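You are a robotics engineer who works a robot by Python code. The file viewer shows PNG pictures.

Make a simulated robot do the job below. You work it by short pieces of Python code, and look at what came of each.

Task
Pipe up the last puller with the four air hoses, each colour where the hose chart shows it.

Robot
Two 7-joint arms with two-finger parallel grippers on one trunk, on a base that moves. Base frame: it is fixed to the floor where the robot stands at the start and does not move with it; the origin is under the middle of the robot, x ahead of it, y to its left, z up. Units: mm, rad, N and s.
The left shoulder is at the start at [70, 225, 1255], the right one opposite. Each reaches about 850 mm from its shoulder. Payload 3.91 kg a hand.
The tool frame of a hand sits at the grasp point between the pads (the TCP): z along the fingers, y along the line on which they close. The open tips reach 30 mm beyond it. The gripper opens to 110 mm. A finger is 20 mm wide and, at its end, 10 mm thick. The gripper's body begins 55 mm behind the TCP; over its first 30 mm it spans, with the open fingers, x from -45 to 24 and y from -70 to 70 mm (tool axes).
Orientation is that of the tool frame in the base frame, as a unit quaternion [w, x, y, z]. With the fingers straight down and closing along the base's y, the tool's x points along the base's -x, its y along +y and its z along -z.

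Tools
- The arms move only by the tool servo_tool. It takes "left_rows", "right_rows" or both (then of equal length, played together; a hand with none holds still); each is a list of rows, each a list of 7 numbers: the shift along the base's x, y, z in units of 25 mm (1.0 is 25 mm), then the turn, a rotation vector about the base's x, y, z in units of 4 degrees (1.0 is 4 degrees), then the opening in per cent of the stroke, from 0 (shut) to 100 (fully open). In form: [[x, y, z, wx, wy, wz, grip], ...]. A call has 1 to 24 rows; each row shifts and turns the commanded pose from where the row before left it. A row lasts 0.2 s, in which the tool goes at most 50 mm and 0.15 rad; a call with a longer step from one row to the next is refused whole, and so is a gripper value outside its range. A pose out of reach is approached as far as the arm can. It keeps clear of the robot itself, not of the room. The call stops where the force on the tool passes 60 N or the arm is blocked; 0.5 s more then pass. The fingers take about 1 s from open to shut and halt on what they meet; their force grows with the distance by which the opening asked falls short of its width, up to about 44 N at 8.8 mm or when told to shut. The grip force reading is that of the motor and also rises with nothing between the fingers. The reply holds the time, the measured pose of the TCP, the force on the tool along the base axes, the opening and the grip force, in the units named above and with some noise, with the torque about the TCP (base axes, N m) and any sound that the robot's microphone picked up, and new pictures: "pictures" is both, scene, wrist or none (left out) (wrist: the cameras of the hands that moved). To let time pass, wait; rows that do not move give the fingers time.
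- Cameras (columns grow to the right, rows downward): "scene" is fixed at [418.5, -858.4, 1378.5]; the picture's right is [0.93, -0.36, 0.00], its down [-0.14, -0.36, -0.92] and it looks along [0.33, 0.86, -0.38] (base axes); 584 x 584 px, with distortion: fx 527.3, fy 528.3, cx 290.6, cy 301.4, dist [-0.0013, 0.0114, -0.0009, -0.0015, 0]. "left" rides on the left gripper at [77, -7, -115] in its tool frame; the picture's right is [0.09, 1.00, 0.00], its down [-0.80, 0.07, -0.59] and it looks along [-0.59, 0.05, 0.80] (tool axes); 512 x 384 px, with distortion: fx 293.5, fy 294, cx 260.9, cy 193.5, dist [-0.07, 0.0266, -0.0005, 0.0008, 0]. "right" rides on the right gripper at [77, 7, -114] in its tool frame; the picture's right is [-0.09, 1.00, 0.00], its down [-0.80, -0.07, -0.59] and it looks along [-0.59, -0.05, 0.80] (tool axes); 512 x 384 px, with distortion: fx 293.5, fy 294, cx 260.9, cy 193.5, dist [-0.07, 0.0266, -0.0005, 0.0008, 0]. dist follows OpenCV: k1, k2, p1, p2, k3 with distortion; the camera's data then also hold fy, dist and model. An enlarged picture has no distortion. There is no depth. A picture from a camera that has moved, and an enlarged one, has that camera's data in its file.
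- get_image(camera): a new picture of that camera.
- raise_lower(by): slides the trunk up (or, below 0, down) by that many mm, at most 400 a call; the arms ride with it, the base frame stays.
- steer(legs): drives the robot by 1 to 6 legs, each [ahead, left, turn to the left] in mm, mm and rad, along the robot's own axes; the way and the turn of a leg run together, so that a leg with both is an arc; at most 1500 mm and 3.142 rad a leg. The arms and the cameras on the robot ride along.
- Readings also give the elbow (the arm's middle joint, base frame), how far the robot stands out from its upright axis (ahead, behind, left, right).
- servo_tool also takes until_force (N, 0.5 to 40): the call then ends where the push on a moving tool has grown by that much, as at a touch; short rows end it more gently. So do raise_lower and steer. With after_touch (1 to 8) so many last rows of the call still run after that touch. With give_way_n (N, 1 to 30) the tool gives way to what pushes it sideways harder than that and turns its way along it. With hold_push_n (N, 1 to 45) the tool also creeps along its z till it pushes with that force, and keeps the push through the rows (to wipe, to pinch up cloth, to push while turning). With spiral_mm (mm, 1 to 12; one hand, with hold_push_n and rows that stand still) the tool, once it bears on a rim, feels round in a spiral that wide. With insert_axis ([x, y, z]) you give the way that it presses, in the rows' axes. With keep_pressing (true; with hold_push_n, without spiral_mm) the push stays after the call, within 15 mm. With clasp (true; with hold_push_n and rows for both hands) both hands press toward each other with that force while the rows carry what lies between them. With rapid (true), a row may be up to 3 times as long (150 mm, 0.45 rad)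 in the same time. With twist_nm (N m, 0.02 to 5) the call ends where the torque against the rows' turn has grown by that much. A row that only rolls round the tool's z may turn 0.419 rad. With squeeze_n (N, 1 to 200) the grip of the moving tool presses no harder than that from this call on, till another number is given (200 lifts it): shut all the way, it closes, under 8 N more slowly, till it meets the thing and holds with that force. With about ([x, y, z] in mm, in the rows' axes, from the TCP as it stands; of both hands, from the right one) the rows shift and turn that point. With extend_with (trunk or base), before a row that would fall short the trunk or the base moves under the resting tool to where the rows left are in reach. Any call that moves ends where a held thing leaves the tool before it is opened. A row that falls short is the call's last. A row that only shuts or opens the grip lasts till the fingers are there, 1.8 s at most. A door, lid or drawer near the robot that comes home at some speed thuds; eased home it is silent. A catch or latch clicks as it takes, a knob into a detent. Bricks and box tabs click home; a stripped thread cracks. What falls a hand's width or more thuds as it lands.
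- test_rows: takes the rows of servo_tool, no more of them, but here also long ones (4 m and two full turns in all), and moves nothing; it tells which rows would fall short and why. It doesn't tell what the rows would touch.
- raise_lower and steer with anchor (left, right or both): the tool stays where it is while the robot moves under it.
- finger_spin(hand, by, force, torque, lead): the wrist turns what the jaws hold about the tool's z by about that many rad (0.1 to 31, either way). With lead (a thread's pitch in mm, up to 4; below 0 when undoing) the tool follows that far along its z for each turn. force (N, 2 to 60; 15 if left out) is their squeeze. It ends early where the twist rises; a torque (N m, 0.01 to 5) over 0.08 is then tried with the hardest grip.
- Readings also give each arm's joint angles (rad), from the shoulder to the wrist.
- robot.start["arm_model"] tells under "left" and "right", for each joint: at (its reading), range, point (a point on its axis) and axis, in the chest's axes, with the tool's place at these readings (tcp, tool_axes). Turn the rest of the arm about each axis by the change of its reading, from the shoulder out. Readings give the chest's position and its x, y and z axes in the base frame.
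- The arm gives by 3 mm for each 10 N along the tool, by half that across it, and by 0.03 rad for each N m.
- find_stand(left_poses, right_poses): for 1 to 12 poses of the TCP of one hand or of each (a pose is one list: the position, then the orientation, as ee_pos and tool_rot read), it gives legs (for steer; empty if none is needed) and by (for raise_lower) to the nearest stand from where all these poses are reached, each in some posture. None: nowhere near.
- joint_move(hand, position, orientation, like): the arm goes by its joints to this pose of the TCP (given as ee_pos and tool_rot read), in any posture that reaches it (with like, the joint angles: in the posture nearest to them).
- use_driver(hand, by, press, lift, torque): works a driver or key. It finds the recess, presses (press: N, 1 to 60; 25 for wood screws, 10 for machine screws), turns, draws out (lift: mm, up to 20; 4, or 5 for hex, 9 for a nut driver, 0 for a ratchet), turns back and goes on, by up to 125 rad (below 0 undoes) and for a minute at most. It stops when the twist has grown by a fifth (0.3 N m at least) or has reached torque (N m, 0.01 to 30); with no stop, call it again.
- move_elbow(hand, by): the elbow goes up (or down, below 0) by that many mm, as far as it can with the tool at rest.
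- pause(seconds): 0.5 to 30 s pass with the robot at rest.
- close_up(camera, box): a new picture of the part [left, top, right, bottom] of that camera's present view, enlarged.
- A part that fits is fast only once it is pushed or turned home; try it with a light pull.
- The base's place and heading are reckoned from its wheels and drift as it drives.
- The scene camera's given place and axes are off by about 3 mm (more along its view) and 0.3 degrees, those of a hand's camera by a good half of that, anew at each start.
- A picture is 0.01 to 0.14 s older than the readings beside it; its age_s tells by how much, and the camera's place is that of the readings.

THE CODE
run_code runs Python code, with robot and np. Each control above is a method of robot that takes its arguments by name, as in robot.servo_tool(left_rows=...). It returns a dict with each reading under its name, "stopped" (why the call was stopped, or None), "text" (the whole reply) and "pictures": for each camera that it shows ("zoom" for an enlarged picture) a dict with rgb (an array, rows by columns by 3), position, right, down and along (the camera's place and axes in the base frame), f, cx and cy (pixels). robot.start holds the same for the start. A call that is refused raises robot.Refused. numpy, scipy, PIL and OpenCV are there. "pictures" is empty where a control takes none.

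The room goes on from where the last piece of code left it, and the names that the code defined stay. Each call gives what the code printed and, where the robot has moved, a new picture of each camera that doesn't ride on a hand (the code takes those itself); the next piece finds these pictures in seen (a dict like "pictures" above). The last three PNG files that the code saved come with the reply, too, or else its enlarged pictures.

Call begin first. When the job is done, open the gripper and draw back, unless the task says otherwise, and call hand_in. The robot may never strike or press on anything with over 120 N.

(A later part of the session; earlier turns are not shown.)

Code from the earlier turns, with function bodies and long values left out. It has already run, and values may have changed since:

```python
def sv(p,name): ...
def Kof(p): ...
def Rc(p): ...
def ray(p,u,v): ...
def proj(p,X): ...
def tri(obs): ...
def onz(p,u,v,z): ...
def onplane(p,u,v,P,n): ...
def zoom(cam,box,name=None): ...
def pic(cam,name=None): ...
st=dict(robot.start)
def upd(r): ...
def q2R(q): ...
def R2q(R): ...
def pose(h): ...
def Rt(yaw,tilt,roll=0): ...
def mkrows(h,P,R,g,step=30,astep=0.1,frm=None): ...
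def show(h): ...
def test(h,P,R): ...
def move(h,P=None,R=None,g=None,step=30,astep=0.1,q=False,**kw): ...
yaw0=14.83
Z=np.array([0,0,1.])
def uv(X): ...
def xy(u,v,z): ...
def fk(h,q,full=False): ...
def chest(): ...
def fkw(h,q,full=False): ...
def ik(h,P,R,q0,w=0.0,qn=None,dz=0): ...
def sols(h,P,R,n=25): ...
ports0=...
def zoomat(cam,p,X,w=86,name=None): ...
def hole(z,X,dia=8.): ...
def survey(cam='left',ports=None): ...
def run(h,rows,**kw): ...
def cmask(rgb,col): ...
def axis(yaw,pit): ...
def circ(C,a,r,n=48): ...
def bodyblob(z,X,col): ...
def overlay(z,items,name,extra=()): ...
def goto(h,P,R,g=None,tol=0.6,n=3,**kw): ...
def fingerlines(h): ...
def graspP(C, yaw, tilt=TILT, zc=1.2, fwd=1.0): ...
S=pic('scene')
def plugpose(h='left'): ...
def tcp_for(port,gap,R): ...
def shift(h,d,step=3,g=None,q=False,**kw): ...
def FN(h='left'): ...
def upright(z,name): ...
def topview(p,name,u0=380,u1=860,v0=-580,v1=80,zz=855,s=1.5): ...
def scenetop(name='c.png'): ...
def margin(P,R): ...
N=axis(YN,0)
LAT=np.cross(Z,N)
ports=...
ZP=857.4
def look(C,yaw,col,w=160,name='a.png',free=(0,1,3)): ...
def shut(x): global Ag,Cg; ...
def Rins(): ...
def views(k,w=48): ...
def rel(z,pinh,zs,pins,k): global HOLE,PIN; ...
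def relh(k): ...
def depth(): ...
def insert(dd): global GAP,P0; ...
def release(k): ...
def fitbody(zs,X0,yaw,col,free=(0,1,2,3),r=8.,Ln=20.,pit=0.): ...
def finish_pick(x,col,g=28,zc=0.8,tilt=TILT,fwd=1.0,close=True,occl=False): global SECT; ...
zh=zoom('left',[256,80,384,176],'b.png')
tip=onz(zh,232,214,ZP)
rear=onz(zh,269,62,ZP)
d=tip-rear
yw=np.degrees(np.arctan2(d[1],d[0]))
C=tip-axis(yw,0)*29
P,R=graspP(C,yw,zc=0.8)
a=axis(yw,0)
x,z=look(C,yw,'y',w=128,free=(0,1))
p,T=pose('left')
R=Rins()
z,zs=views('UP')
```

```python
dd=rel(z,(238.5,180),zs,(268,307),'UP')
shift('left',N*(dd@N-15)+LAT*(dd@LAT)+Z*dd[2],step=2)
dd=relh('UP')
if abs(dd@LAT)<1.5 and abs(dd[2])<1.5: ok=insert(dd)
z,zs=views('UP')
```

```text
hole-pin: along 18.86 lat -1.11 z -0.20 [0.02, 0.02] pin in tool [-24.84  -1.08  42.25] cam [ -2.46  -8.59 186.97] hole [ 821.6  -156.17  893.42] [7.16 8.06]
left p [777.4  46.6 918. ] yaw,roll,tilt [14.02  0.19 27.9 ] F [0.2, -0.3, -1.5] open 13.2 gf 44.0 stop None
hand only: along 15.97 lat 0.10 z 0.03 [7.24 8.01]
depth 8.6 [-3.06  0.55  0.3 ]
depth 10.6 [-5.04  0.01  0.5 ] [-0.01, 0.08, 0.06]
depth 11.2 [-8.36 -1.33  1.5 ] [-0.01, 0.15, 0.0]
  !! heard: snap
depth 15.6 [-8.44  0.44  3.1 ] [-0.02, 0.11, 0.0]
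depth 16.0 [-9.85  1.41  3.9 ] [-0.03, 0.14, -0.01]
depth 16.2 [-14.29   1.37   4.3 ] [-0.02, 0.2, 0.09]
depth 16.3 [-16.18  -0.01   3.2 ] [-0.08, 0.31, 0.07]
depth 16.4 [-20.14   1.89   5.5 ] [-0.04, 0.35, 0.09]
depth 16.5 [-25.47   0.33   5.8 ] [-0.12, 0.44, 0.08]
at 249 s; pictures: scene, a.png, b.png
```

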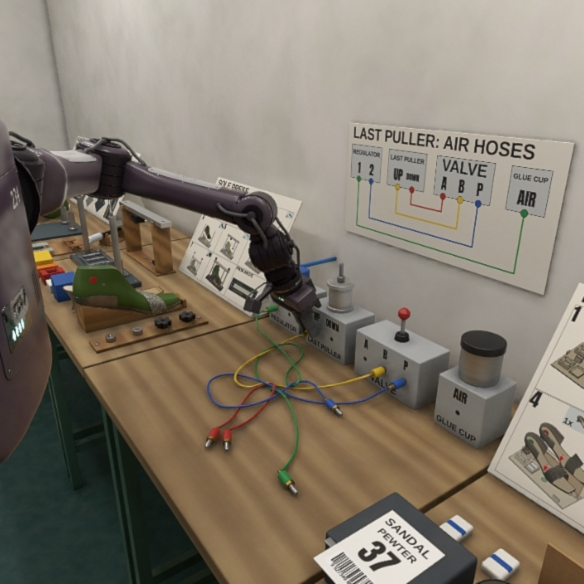

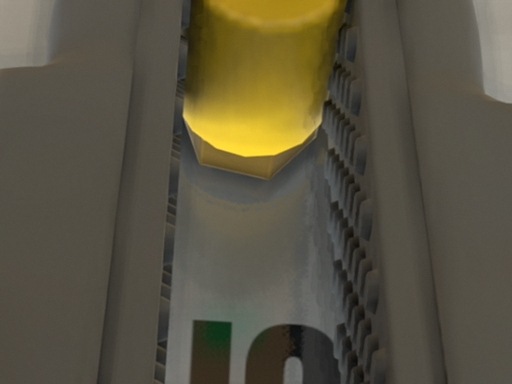

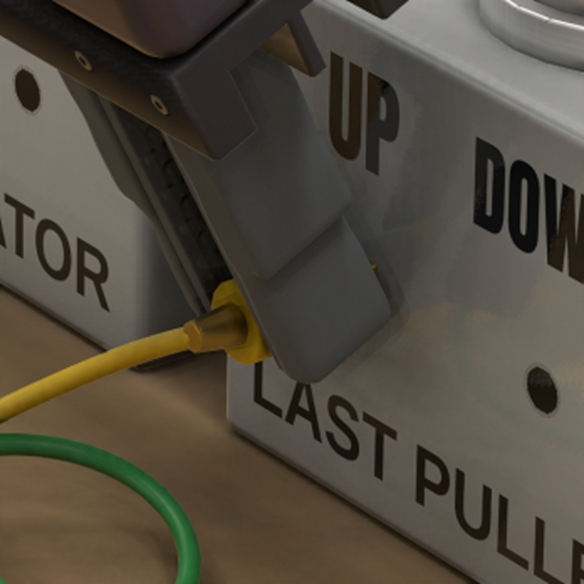

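```python
release('UP')
move('left',xy(660,-290,990),Rt(yaw0-80,15),step=25)
zs=zoomat('scene',S,np.array(ports0['UP'])-N*15,w=64,name='a.png')
p=pic('left','b.png'); zoom('scene',[235,340,365,430],'c.png')
```

```text
pull: moved -0.8 [ 5.7   1.37 -0.5 ]
reseat -0.5 [-7.84  0.81  2.2 ]
left p [758.   41.3 992.5] yaw,roll,tilt [14.07 -0.06 27.87] F [-0.6, -0.1, -0.7] open 31.2 gf 0.0 stop None
left p [ 711.3 -111.7  992. ] yaw,roll,tilt [-65.46  -0.    15.3 ] F [-0.6, -0.4, 0.1] open 31.2 gf 0.1 stop None
at 263 s; pictures: scene, a.png, b.png, c.png
```

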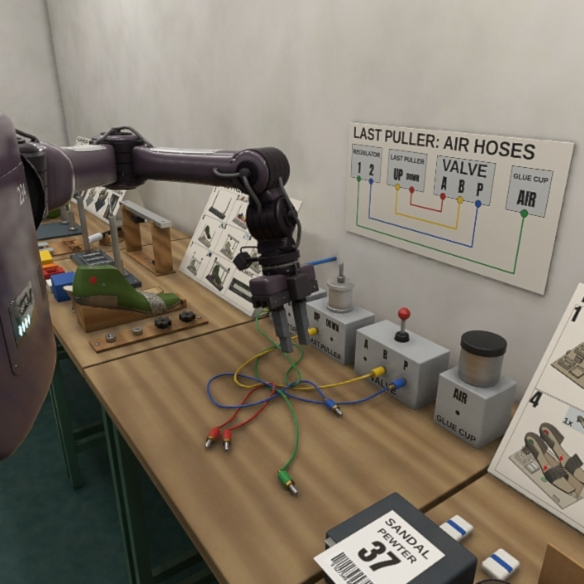

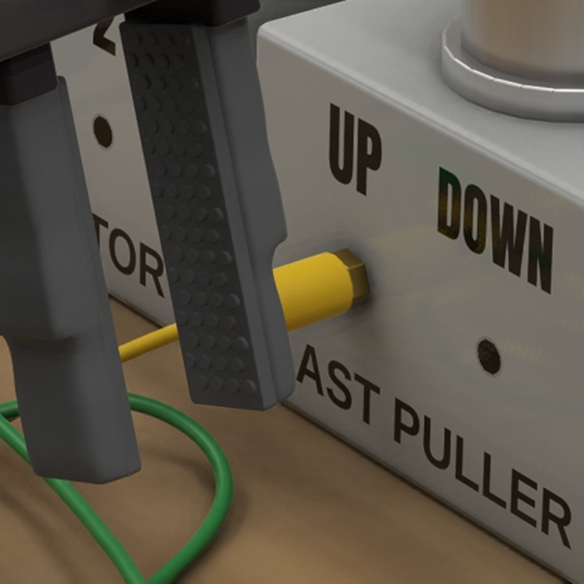

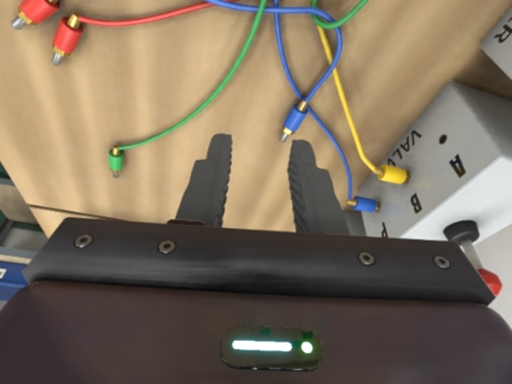

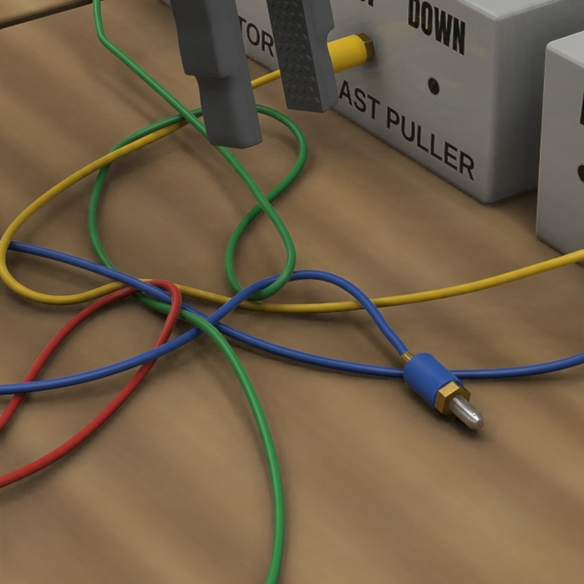

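```python
C=onz(p,295,119,ZP+2); tip=onz(p,283,140,ZP); d=tip-C; yw=np.degrees(np.arctan2(d[1],d[0])); print(uv(C),yw)
P,R=graspP(C,yw)
move('left',P+50*Z,R,step=20); print(st['left_joint angles'])
x,z=look(C,yw,'b',w=160)
zs=zoomat('scene',S,C-4*Z,w=48,name='b.png')
```

```text
[ 701.84 -346.1   859.4 ] -79.59967529187537
left p [ 765.7 -141.3  930.1] yaw,roll,tilt [-79.77  -0.2   27.92] F [-0.1, 0.3, 0.3] open 31.2 gf 0.2 stop None
[1.388, 1.107, -1.6, 1.665, -1.012, 0.215, 0.887]
plug [ 702.44 -345.41  859.4 ] yaw,pitch [-82.02   0.  ] rms 0.51
at 265 s; pictures: scene, a.png, b.png
```

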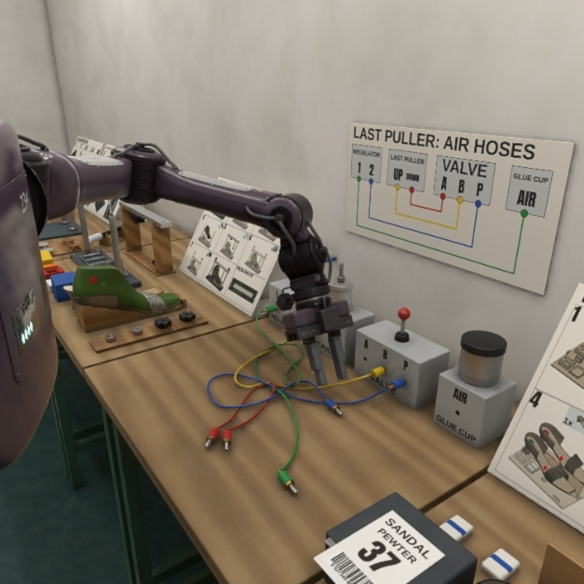

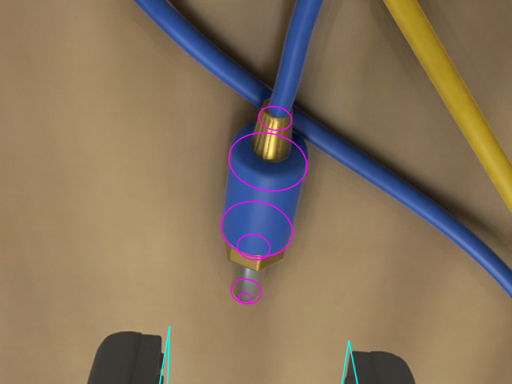

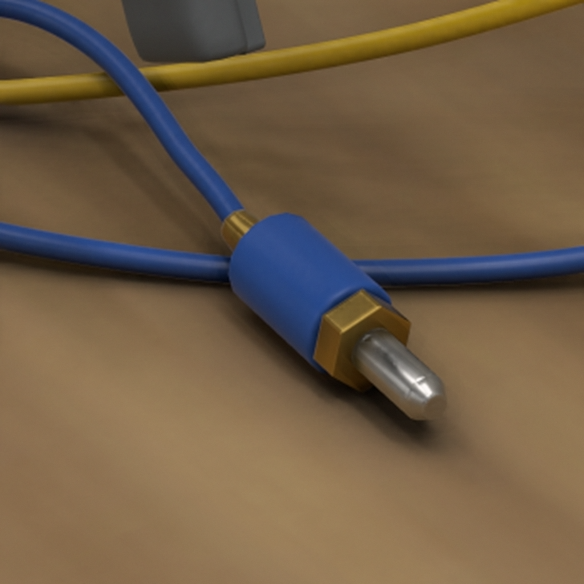

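```python
x,z=look(np.r_[x[:2],ZP],x[3],'b',w=160)
a=axis(x[3],0);P,R=graspP(x[:3],x[3],zc=0.8); P=P+R[:,1]*0.3
goto('left',P+a*20+8*Z,R,g=24,step=8,tol=0.8)
shift('left',-Z*10,step=1,until_force=2.5)
shift('left',Z*0.8,step=1)
x,z=look(x[:3],x[3],'b',w=140,name='b.png')
p,T=pose('left'); c=T.T@(x[:3]-p); print(c); back=(p+T[:,2]*30-x[:3])@a-1.5; print(back)
shift('left',-a*back+T[:,1]*(c[1]+0.5),step=2,until_force=5)
x,z=look(x[:3],x[3],'b',w=128)
p,T=pose('left'); print('plug in tool',T.T@(x[:3]-p))
zs=zoomat('scene',S,C-4*Z,w=48,name='c.png')
```

```text
plug [ 702.33 -347.62  857.4 ] yaw,pitch [-81.68   0.  ] rms 0.39
left p [ 771.4 -163.6  891.1] yaw,roll,tilt [-81.38  -0.31  28.05] F [-0.2, 0.0, -0.8] open 26.0 gf 0.2 stop None
STOPPED stopped in row 10 (left hand): the force on the tool changed by as much as was asked; the commanded pose now lies on the row's line, as far along as the tool got
left p [ 771.3 -164.2  882. ] yaw,roll,tilt [-81.6   -0.17  27.96] F [0.8, -0.2, 0.3] open 26.0 gf 0.1 stop stopped in row 10 (left hand): the force on the tool changed by as much as was asked; the commanded pose now lies on the row's line, as far along as the tool got
left p [ 771.1 -164.3  882.2] yaw,roll,tilt [-81.6   -0.17  27.96] F [-0.4, 0.8, -0.6] open 26.0 gf 0.0 stop None
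plug [ 703.22 -347.59  857.4 ] yaw,pitch [-81.2   0. ] rms 0.50
[19.17 -1.03 17.91]
21.096649134164664
left p [ 767.  -143.9  882. ] yaw,roll,tilt [-81.66  -0.08  28.07] F [-0.4, -0.4, 0.0] open 26.0 gf 0.0 stop None
plug [ 702.75 -347.12  857.4 ] yaw,pitch [-80.63   0.  ] rms 0.75
plug in tool [ 1.13 -0.5  27.28]
at 274 s; pictures: scene, b.png, a.png, c.png
```

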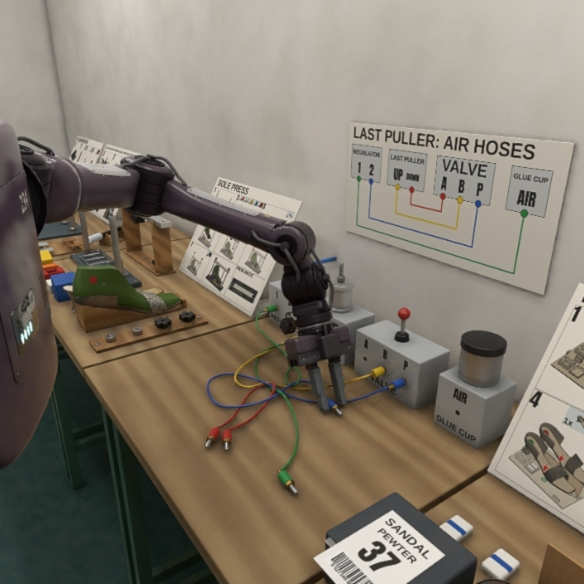

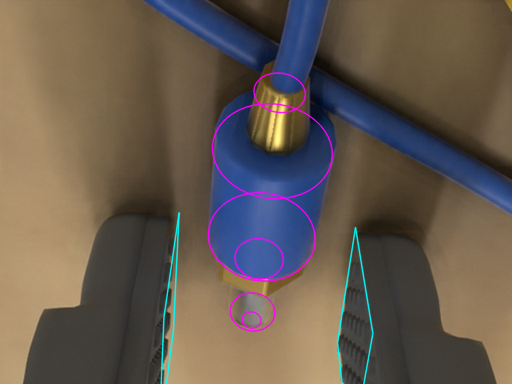

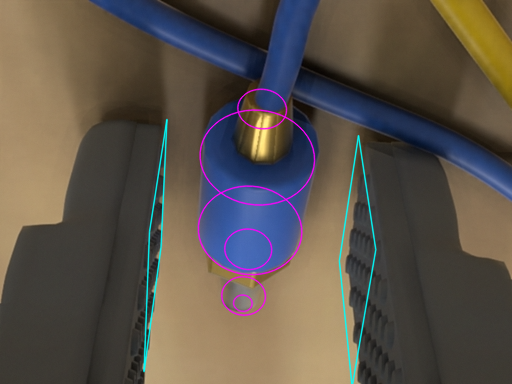

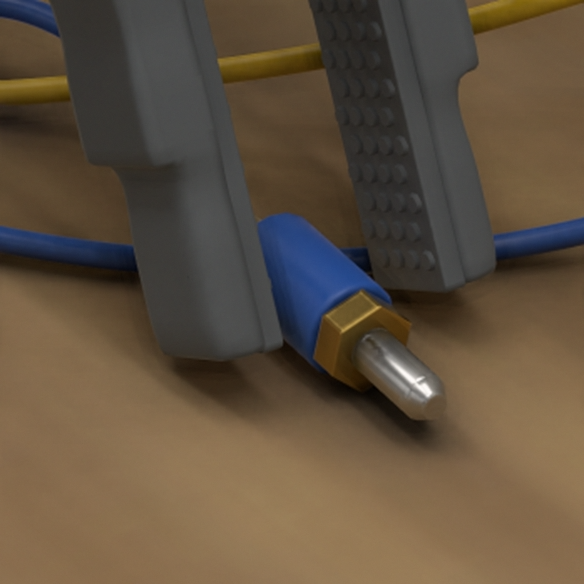

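```python
shut(x)
R=Rins()
shift('left',Z*30,step=6)
move('left',xy(700,-270,945),Rt(yaw0-60,28),step=8,until_force=6)
move('left',xy(715,-170,945),Rt(yaw0-15,28),step=8,until_force=6)
scenetop('a.png')
move('left',xy(730,-70,940),R,step=8,until_force=6); print(st['left_joint angles'])
scenetop()
```

```text
left p [ 766.7 -144.2  882. ] yaw,roll,tilt [-81.52  -0.2   28.14] F [0.0, 0.3, -0.5] open 13.2 gf 44.2 stop None
[ 1.39 -0.5  27.16] [-0.88  0.    0.47]
left p [ 767.3 -143.9  911.4] yaw,roll,tilt [-81.62  -0.24  27.88] F [0.9, 0.4, -0.4] open 13.1 gf 43.9 stop None
left p [746.  -79.7 947.3] yaw,roll,tilt [-45.2    0.03  28.06] F [0.3, -0.7, -0.4] open 13.1 gf 44.5 stop None
left p [732.7  17.9 944. ] yaw,roll,tilt [-0.06 -0.22 27.88] F [0.4, -0.3, 0.6] open 13.1 gf 44.4 stop None
left p [725.1 120.6 940.8] yaw,roll,tilt [13.48  0.41 28.12] F [0.1, -0.9, -0.9] open 13.1 gf 44.2 stop None
[1.154, 1.686, -1.45, 1.93, -0.862, -0.333, 2.098]
at 289 s; pictures: scene, b.png, a.png, c.png
```

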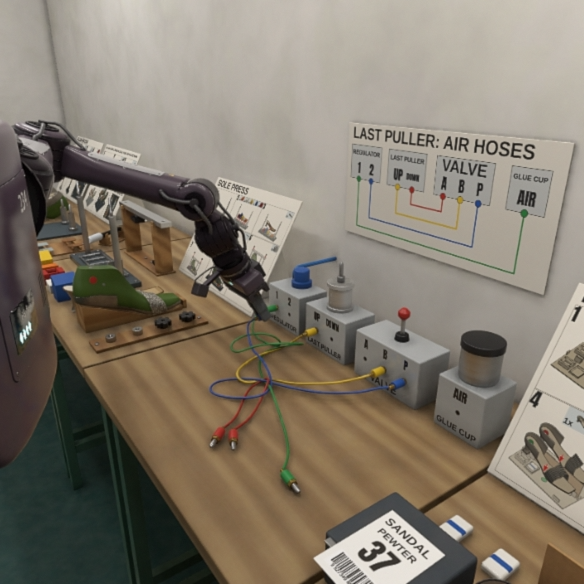

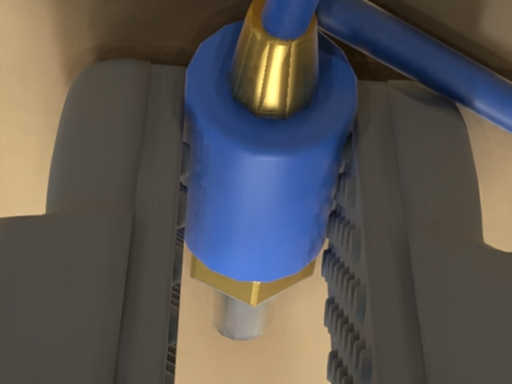

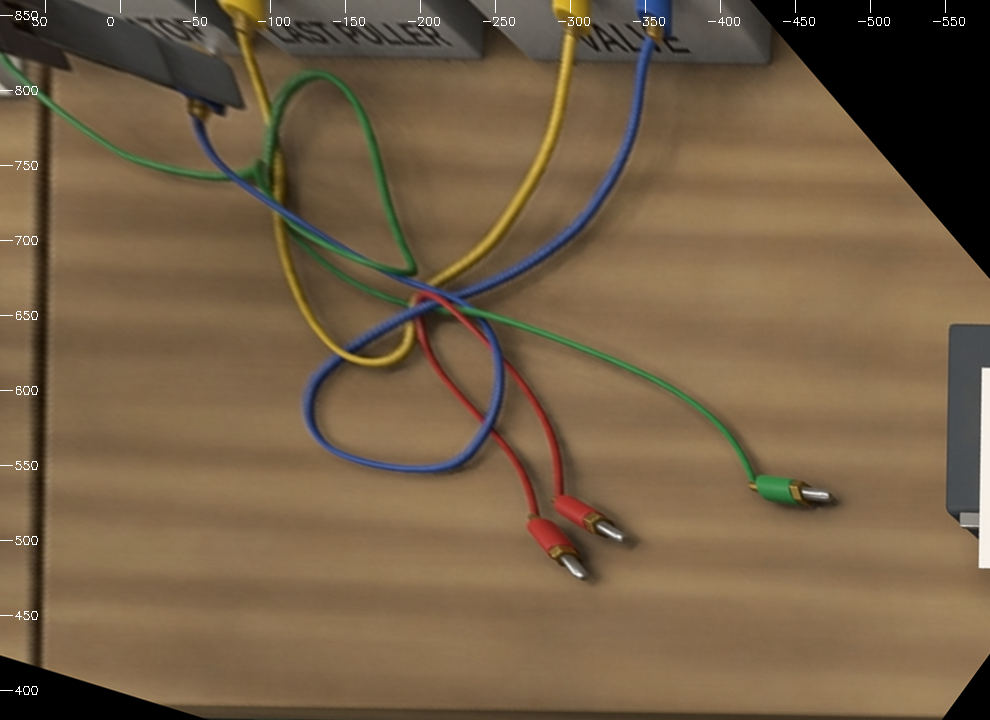

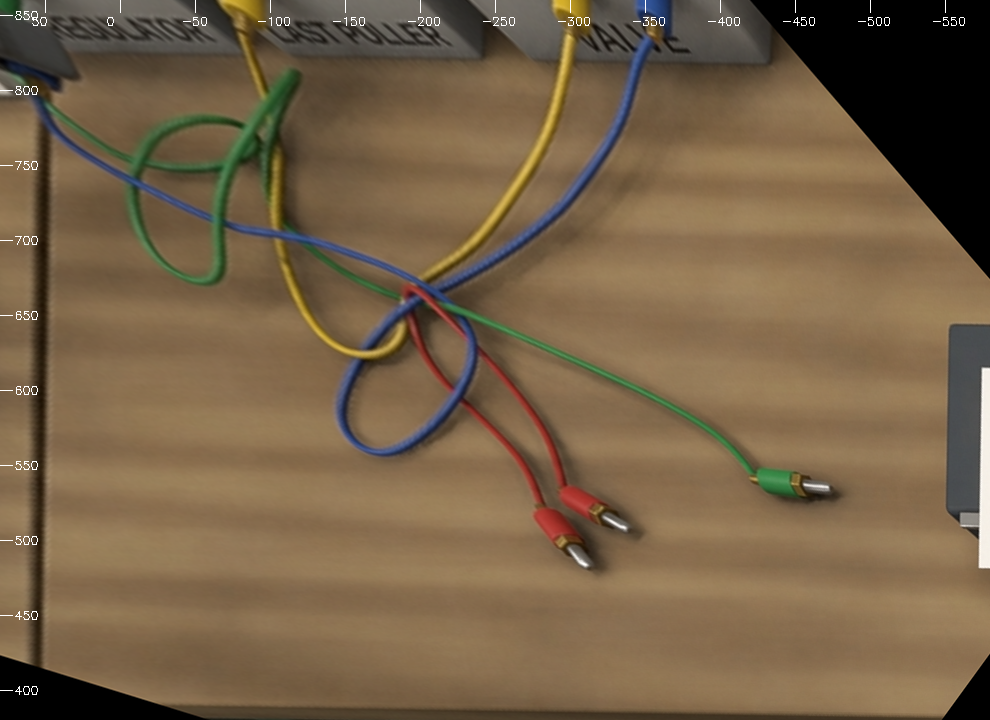

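```python
move('left',tcp_for(ports['2'],20,R)+15*Z,R,step=6,until_force=6)
goto('left',tcp_for(ports['2'],17,R),R,step=4); print(st['left_joint angles'])
z,zs=views('2')
```

```text
left p [747.3 143.3 935.8] yaw,roll,tilt [14.13  0.12 28.26] F [-0.3, 0.0, -0.5] open 13.1 gf 43.6 stop None
left p [752.3 144.7 918.7] yaw,roll,tilt [13.85 -0.09 28.57] F [0.0, -0.2, 0.1] open 13.1 gf 44.2 stop None
[1.115, 1.613, -1.461, 1.773, -0.782, -0.288, 2.025]
at 294 s; pictures: scene, a.png, b.png
```

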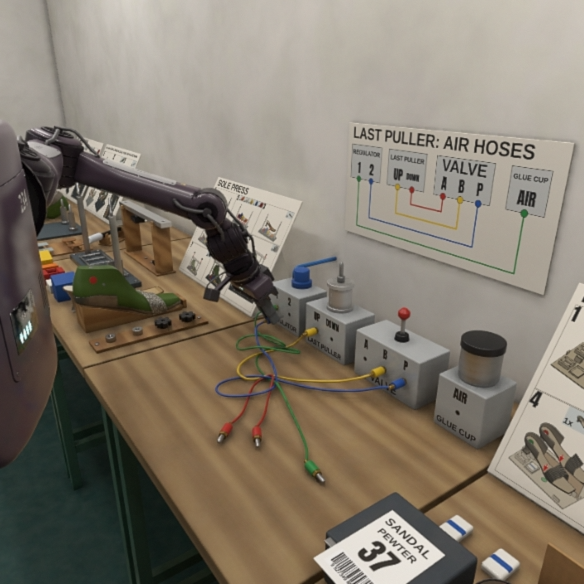

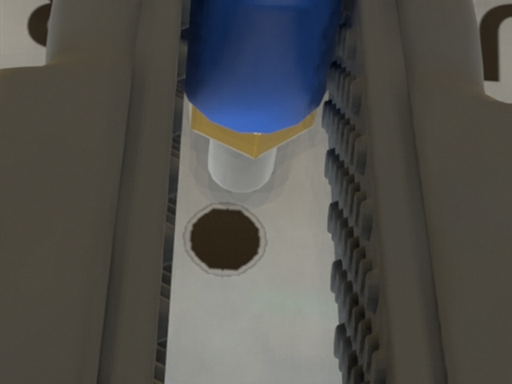

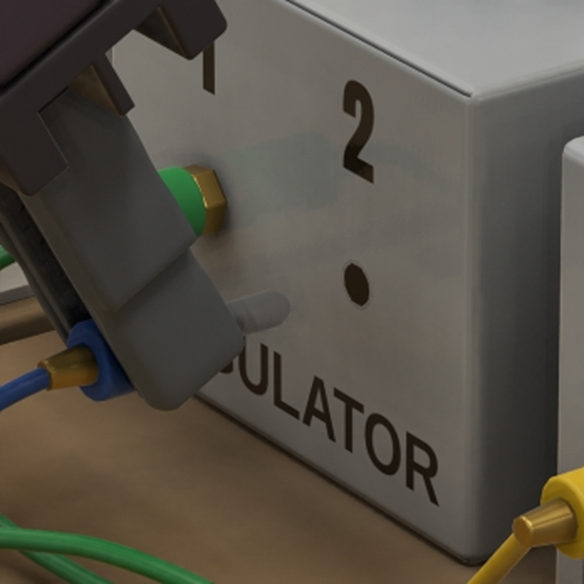

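```python
dd=rel(z,(241,159.5),zs,(272,310),'2')
shift('left',N*(dd@N-15)+LAT*(dd@LAT)+Z*dd[2],step=2)
dd=relh('2')
if abs(dd@LAT)<1.5 and abs(dd[2])<1.5: ok=insert(dd)
z,zs=views('2')
```

```text
hole-pin: along 18.50 lat -0.65 z 0.65 [0.02, 0.02] pin in tool [-23.4    0.28  41.76] cam [ -2.18 -10.82 186.55] hole [823.28 -54.07 893.86] [7.15 8.1 ]
left p [755.3 144.8 919.7] yaw,roll,tilt [13.85 -0.09 28.57] F [-0.4, 0.3, -0.2] open 13.1 gf 44.1 stop None
hand only: along 14.56 lat -0.57 z -0.45 [6.61 8.22]
depth 9.4 [-3.3   1.64  0.5 ]
depth 11.0 [-5.78  2.46  1.1 ] [0.06, 0.11, 0.14]
depth 12.7 [-9.03  1.41  1.5 ] [0.01, 0.15, 0.06]
depth 12.8 [-11.23   2.06   1.9 ] [-0.03, 0.18, 0.07]
  !! heard: snap
depth 16.9 [-8.86  3.33  1.3 ] [-0.02, 0.17, 0.14]
depth 17.7 [-11.67   3.2    2.3 ] [0.04, 0.23, 0.1]
depth 18.0 [-16.64   1.03   2.  ] [-0.05, 0.35, 0.09]
depth 18.1 [-22.27   2.01   2.2 ] [-0.01, 0.46, 0.07]
at 305 s; pictures: scene, a.png, b.png
```

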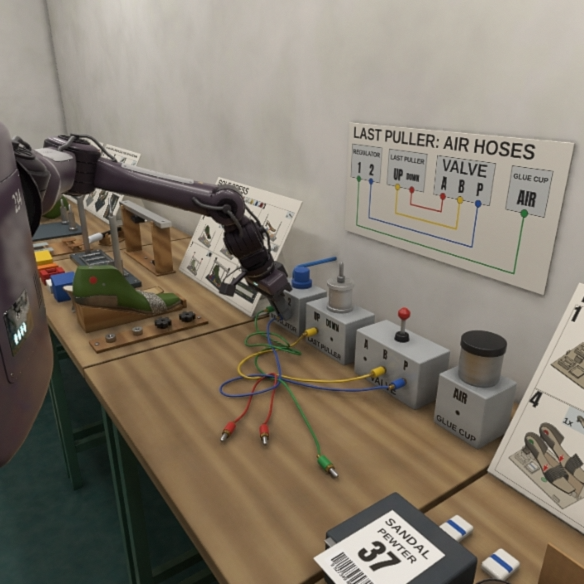

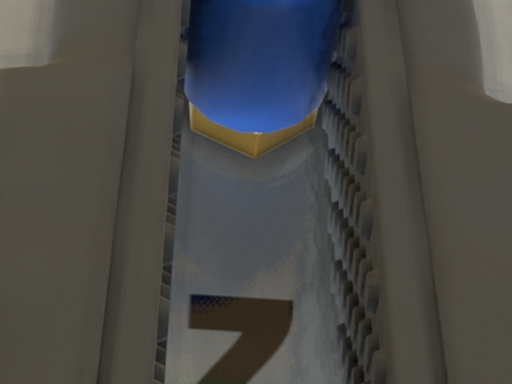

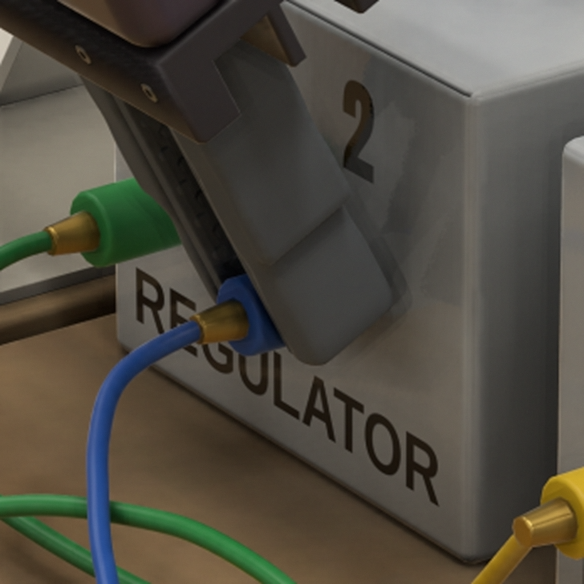

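```python
release('2')
move('left',xy(610,-190,1000),Rt(yaw0-25,8),step=25)
p=pic('left'); zoom('left',[140,0,400,195],'a.png')
zoom('scene',[210,335,330,455],'b.png'); scenetop()
```

```text
pull: moved -0.8 [ 5.96  3.68 -3.1 ]
reseat -0.5 [-6.5   2.02  0.  ]
left p [733.3 136.8 992.7] yaw,roll,tilt [14.24  0.12 28.  ] F [-0.4, -0.1, -0.5] open 31.2 gf 0.1 stop None
left p [ 636.7  -25.5 1002.6] yaw,roll,tilt [-10.61  -0.3    7.98] F [0.7, -0.4, 0.1] open 31.2 gf 0.2 stop None
at 319 s; pictures: scene, a.png, b.png, c.png
```

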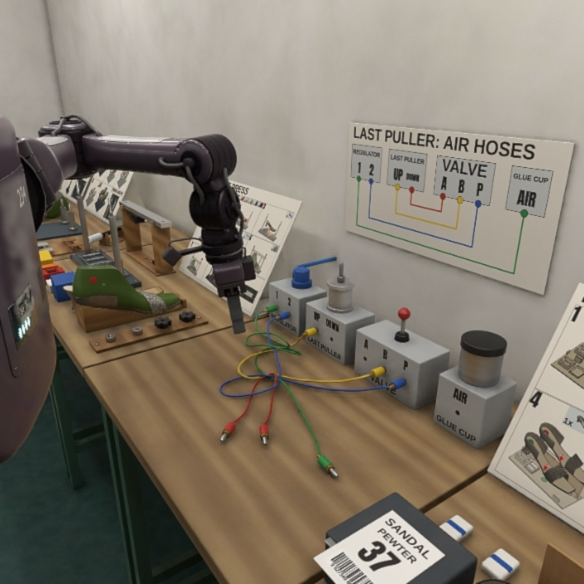

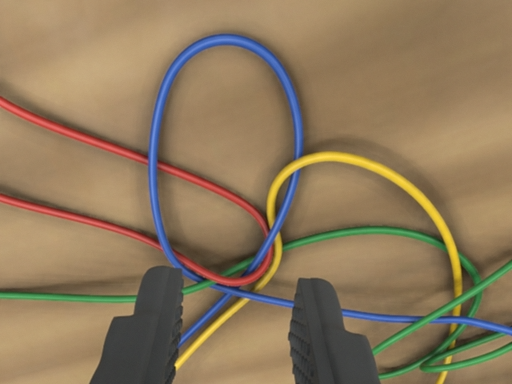

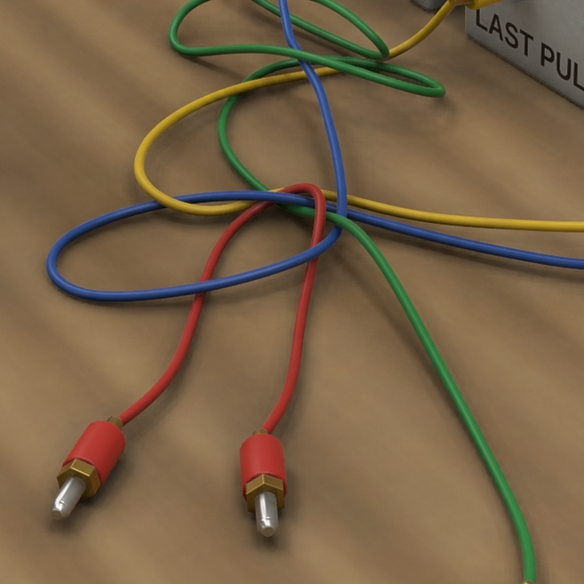

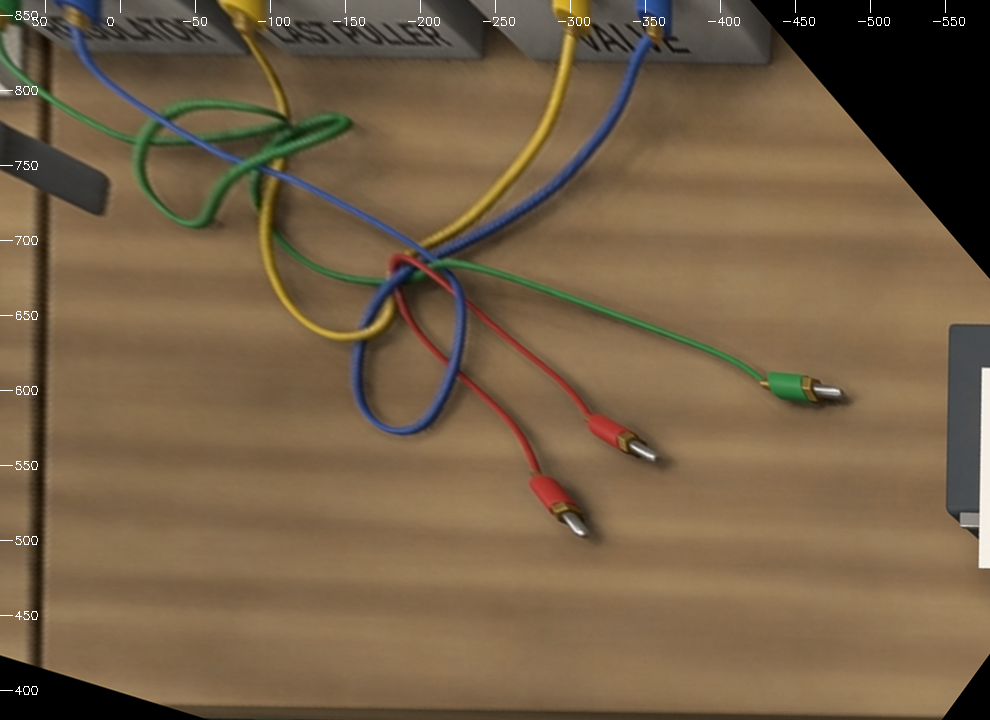

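```python
C=xy(600,-456,ZP);yw=yaw0-96
P,R=graspP(C,yw)
move('left',P+70*Z,R,step=25); print(st['left_joint angles'])
x,z=look(C,yw,'g',w=200)
x=finish_pick(x,'g',close=False)
```

```text
left p [ 698.6 -275.5  951. ] yaw,roll,tilt [-80.86  -0.2   28.14] F [0.4, -0.4, -1.0] open 31.2 gf 0.0 stop None
[1.644, 0.902, -1.909, 1.953, -0.815, 0.059, 1.33]
plug [ 597.61 -458.81  857.4 ] yaw,pitch [-81.94   0.  ] rms 0.13
left p [ 692.  -278.   902.9] yaw,roll,tilt [-81.98  -0.02  28.39] F [-0.3, -0.6, -0.3] open 31.2 gf 0.1 stop None
plug [ 596.01 -460.18  857.4 ] yaw,pitch [-80.9   0. ] rms 0.29
left p [ 691.5 -279.1  888.3] yaw,roll,tilt [-80.85  -0.19  27.98] F [-0.4, 0.3, -0.5] open 31.2 gf 0.0 stop None
left p [ 692.5 -280.7  882.8] yaw,roll,tilt [-81.19   0.11  28.42] F [-0.2, 0.4, 0.2] open 31.2 gf 0.1 stop None
plug [ 596.43 -460.88  857.4 ] yaw,pitch [-81.37   0.  ] rms 0.37
plug in tool [ 1.24  0.09 28.21]
at 329 s; pictures: scene, a.png
```

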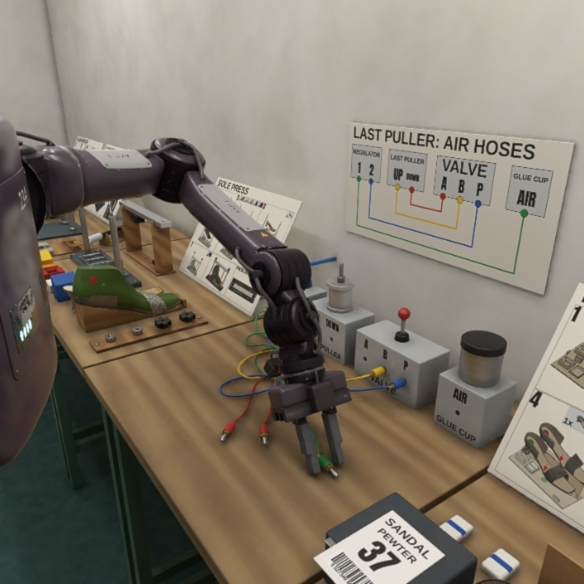

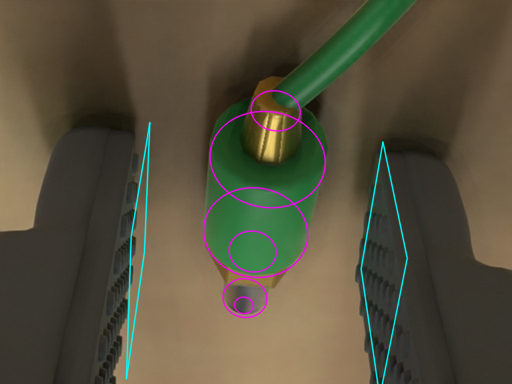

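```python
shift('left',-Z*1.5,step=0.7,until_force=2.5)
shut(x)
R=Rins()
shift('left',Z*30,step=6)
move('left',xy(660,-530,920),Rt(yaw0-60,28),step=8,until_force=6)
move('left',xy(715,-540,920),Rt(yaw0-20,28),step=8,until_force=6); print(st['left_joint angles'])
print(test('left',tcp_for(ports['AIR'],17,R),R)['text'])
goto('left',tcp_for(ports['AIR'],17,R),R,step=6); print(st['left_joint angles'])
print(test('left',tcp_for(ports['AIR'],-35,R),R)['text'])
z,zs=views('AIR'); scenetop()
```

```text
left p [ 693.3 -280.2  880.9] yaw,roll,tilt [-81.03   0.07  28.41] F [0.1, 0.8, 2.0] open 31.1 gf 0.0 stop None
left p [ 691.7 -278.6  880.5] yaw,roll,tilt [-81.07  -0.08  28.4 ] F [-1.7, 0.3, 2.3] open 13.5 gf 44.1 stop None
[-1.8  -0.5  27.23] [-0.88  0.    0.48]
left p [ 693.3 -280.7  912. ] yaw,roll,tilt [-81.03   0.07  28.41] F [-0.1, 0.2, -0.3] open 13.5 gf 44.2 stop None
left p [ 773.6 -342.2  918.1] yaw,roll,tilt [-45.28   0.13  27.66] F [-0.3, 0.3, -0.5] open 13.5 gf 43.7 stop None
left p [ 830.7 -339.7  919.2] yaw,roll,tilt [-5.34 -0.08 28.16] F [0.0, -0.3, -0.5] open 13.5 gf 44.5 stop None
[1.461, 0.346, -1.723, 1.4, -1.115, -0.501, 2.597]
every row is in reach
left p [ 859.8 -307.7  916.5] yaw,roll,tilt [13.96  0.35 28.62] F [-0.8, 0.9, 0.1] open 13.5 gf 43.8 stop None
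[1.447, 0.269, -1.702, 1.204, -1.237, -0.539, 2.847]
every row is in reach
at 343 s; pictures: scene, a.png, b.png, c.png
```

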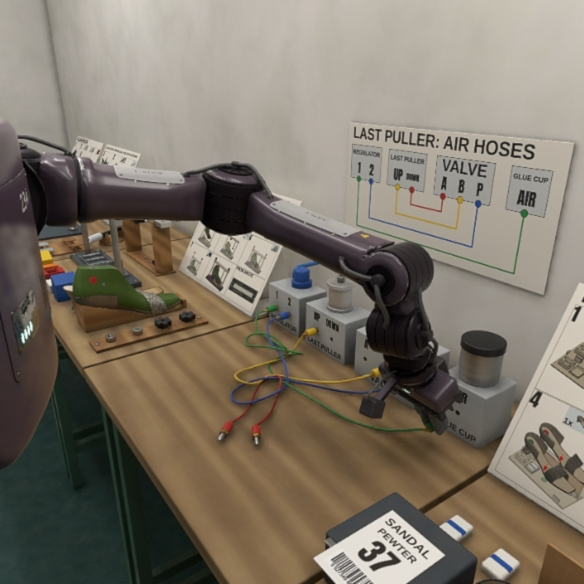

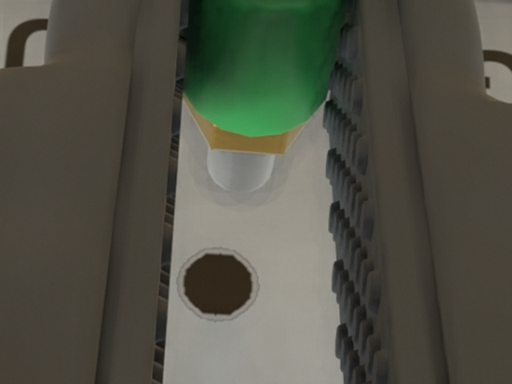

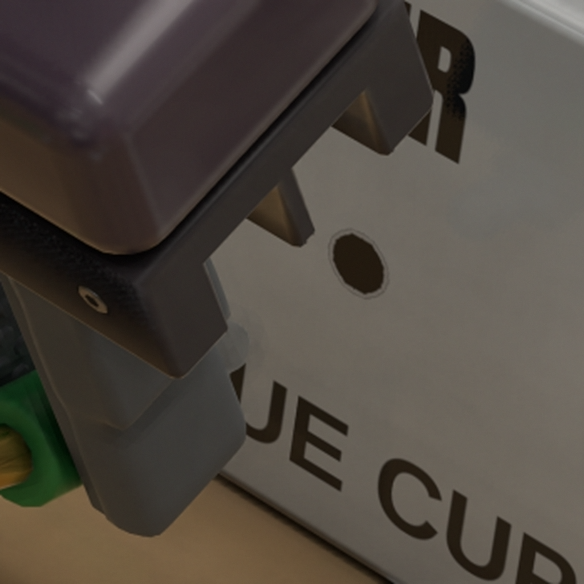

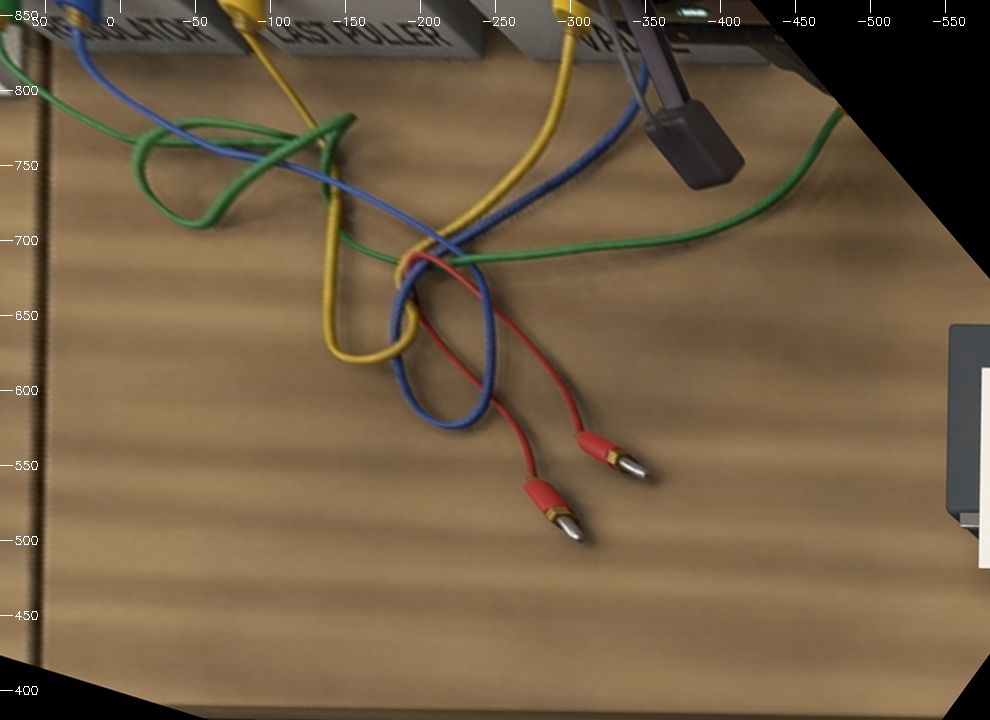

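```python
dd=rel(z,(240,160),zs,(225,349),'AIR')
PIN=np.array([-2.3,-10.7,185.6]); dd=relh('AIR')
shift('left',N*(dd@N-16)+LAT*(dd@LAT)+Z*dd[2],step=2)
dd=relh('AIR'); z,zs=views('AIR')
```

```text
hole-pin: along 24.80 lat -0.79 z 3.55 [0.19, 0.19] pin in tool [-22.36  -0.66  39.23] cam [ -2.3  -10.74 183.53] hole [ 815.6  -519.81  896.32] [7.26 8.09]
hand only: along 22.91 lat -0.93 z 4.38 [7.26 8.09]
left p [ 865.8 -307.2  920.9] yaw,roll,tilt [13.96  0.35 28.62] F [-0.7, 0.1, 0.5] open 13.5 gf 44.0 stop None
hand only: along 16.37 lat -0.38 z -0.97 [6.86 7.96]
at 345 s; pictures: scene, a.png, b.png
```

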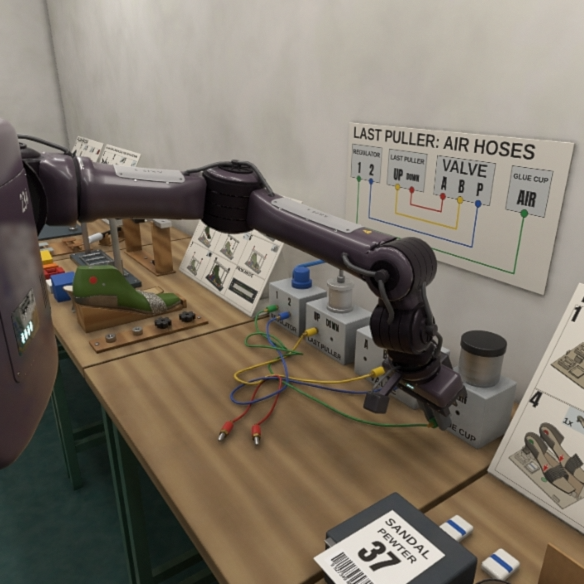

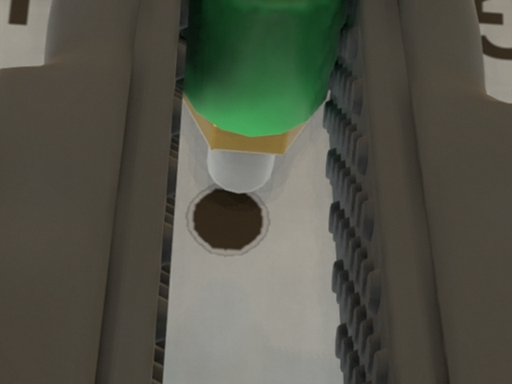

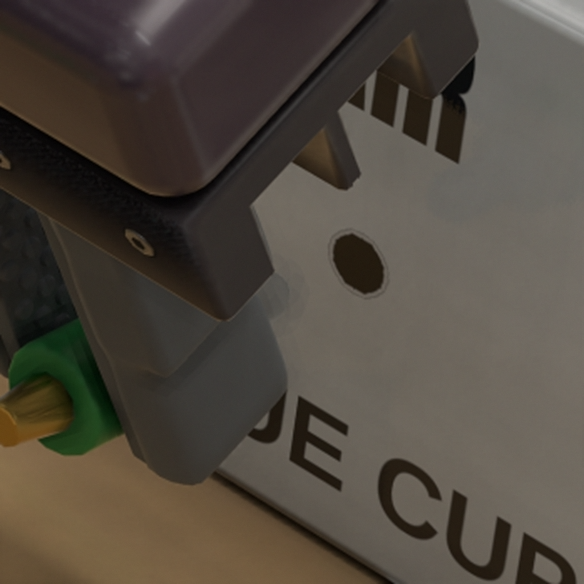

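```python
dd2=rel(z,(240,160),zs,(266,299),'AIR')
dd=(dd+dd2)/2
if abs(dd@LAT)<1.5 and abs(dd[2])<1.8: ok=insert(dd)
z,zs=views('AIR',w=96)
```

```text
hole-pin: along 18.36 lat -0.25 z -1.87 [0.19, 0.19] pin in tool [-22.67  -0.44  39.7 ] cam [ -2.33 -10.72 183.4 ] hole [ 815.59 -520.    895.04] [6.86 7.96]
depth 10.5 [-2.72  1.5  -2.2 ]
depth 12.8 [-3.69  1.74 -3.8 ] [-0.02, 0.2, 0.02]
depth 13.0 [-5.95  2.19 -1.3 ] [-0.03, 0.2, 0.06]
depth 15.4 [-11.14   3.27  -1.3 ] [0.03, 0.26, 0.15]
depth 15.8 [-11.53   3.78  -0.6 ] [-0.01, 0.32, 0.14]
  !! heard: snap
depth 19.9 [-10.9    3.42  -0.9 ] [0.03, 0.28, 0.16]
depth 19.9 [-14.44   4.09  -0.3 ] [0.02, 0.31, 0.13]
depth 20.1 [-22.83   5.14   0.9 ] [0.03, 0.36, 0.17]
at 355 s; pictures: scene, a.png, b.png
```

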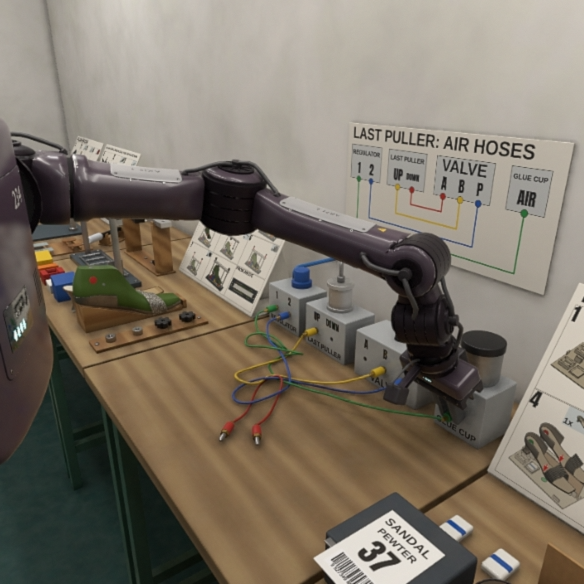

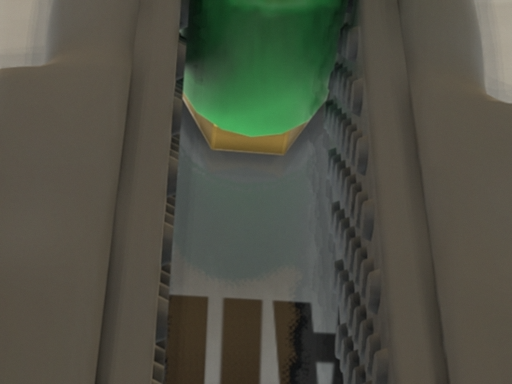

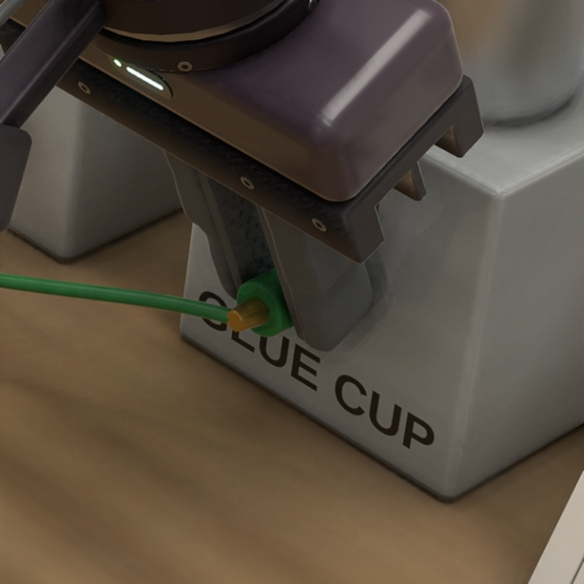

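```python
release('AIR')
move('left',xy(690,-420,1000),Rt(yaw0-35,25),step=25)
move('left',xy(610,-250,975),Rt(yaw0-70,5),step=25)
p=pic('left'); zoom('left',[140,0,400,195],'a.png')
zoom('scene',[210,345,320,455],'b.png'); scenetop()
```

```text
pull: moved -1.1 [ 8.71  0.21 -3.9 ]
reseat -0.9 [-4.96  4.52 -3.1 ]
left p [ 849.9 -312.   993.1] yaw,roll,tilt [14.27  0.19 28.38] F [0.2, 0.4, -1.0] open 30.4 gf 0.1 stop None
left p [ 774.  -230.9 1003.1] yaw,roll,tilt [-20.13   0.21  24.96] F [-0.1, 0.2, 0.4] open 30.4 gf 0.1 stop None
left p [654.1 -83.7 975.3] yaw,roll,tilt [-54.99  -0.17   5.13] F [-0.3, 0.2, -0.1] open 30.4 gf 0.2 stop None
at 370 s; pictures: scene, a.png, b.png, c.png
```

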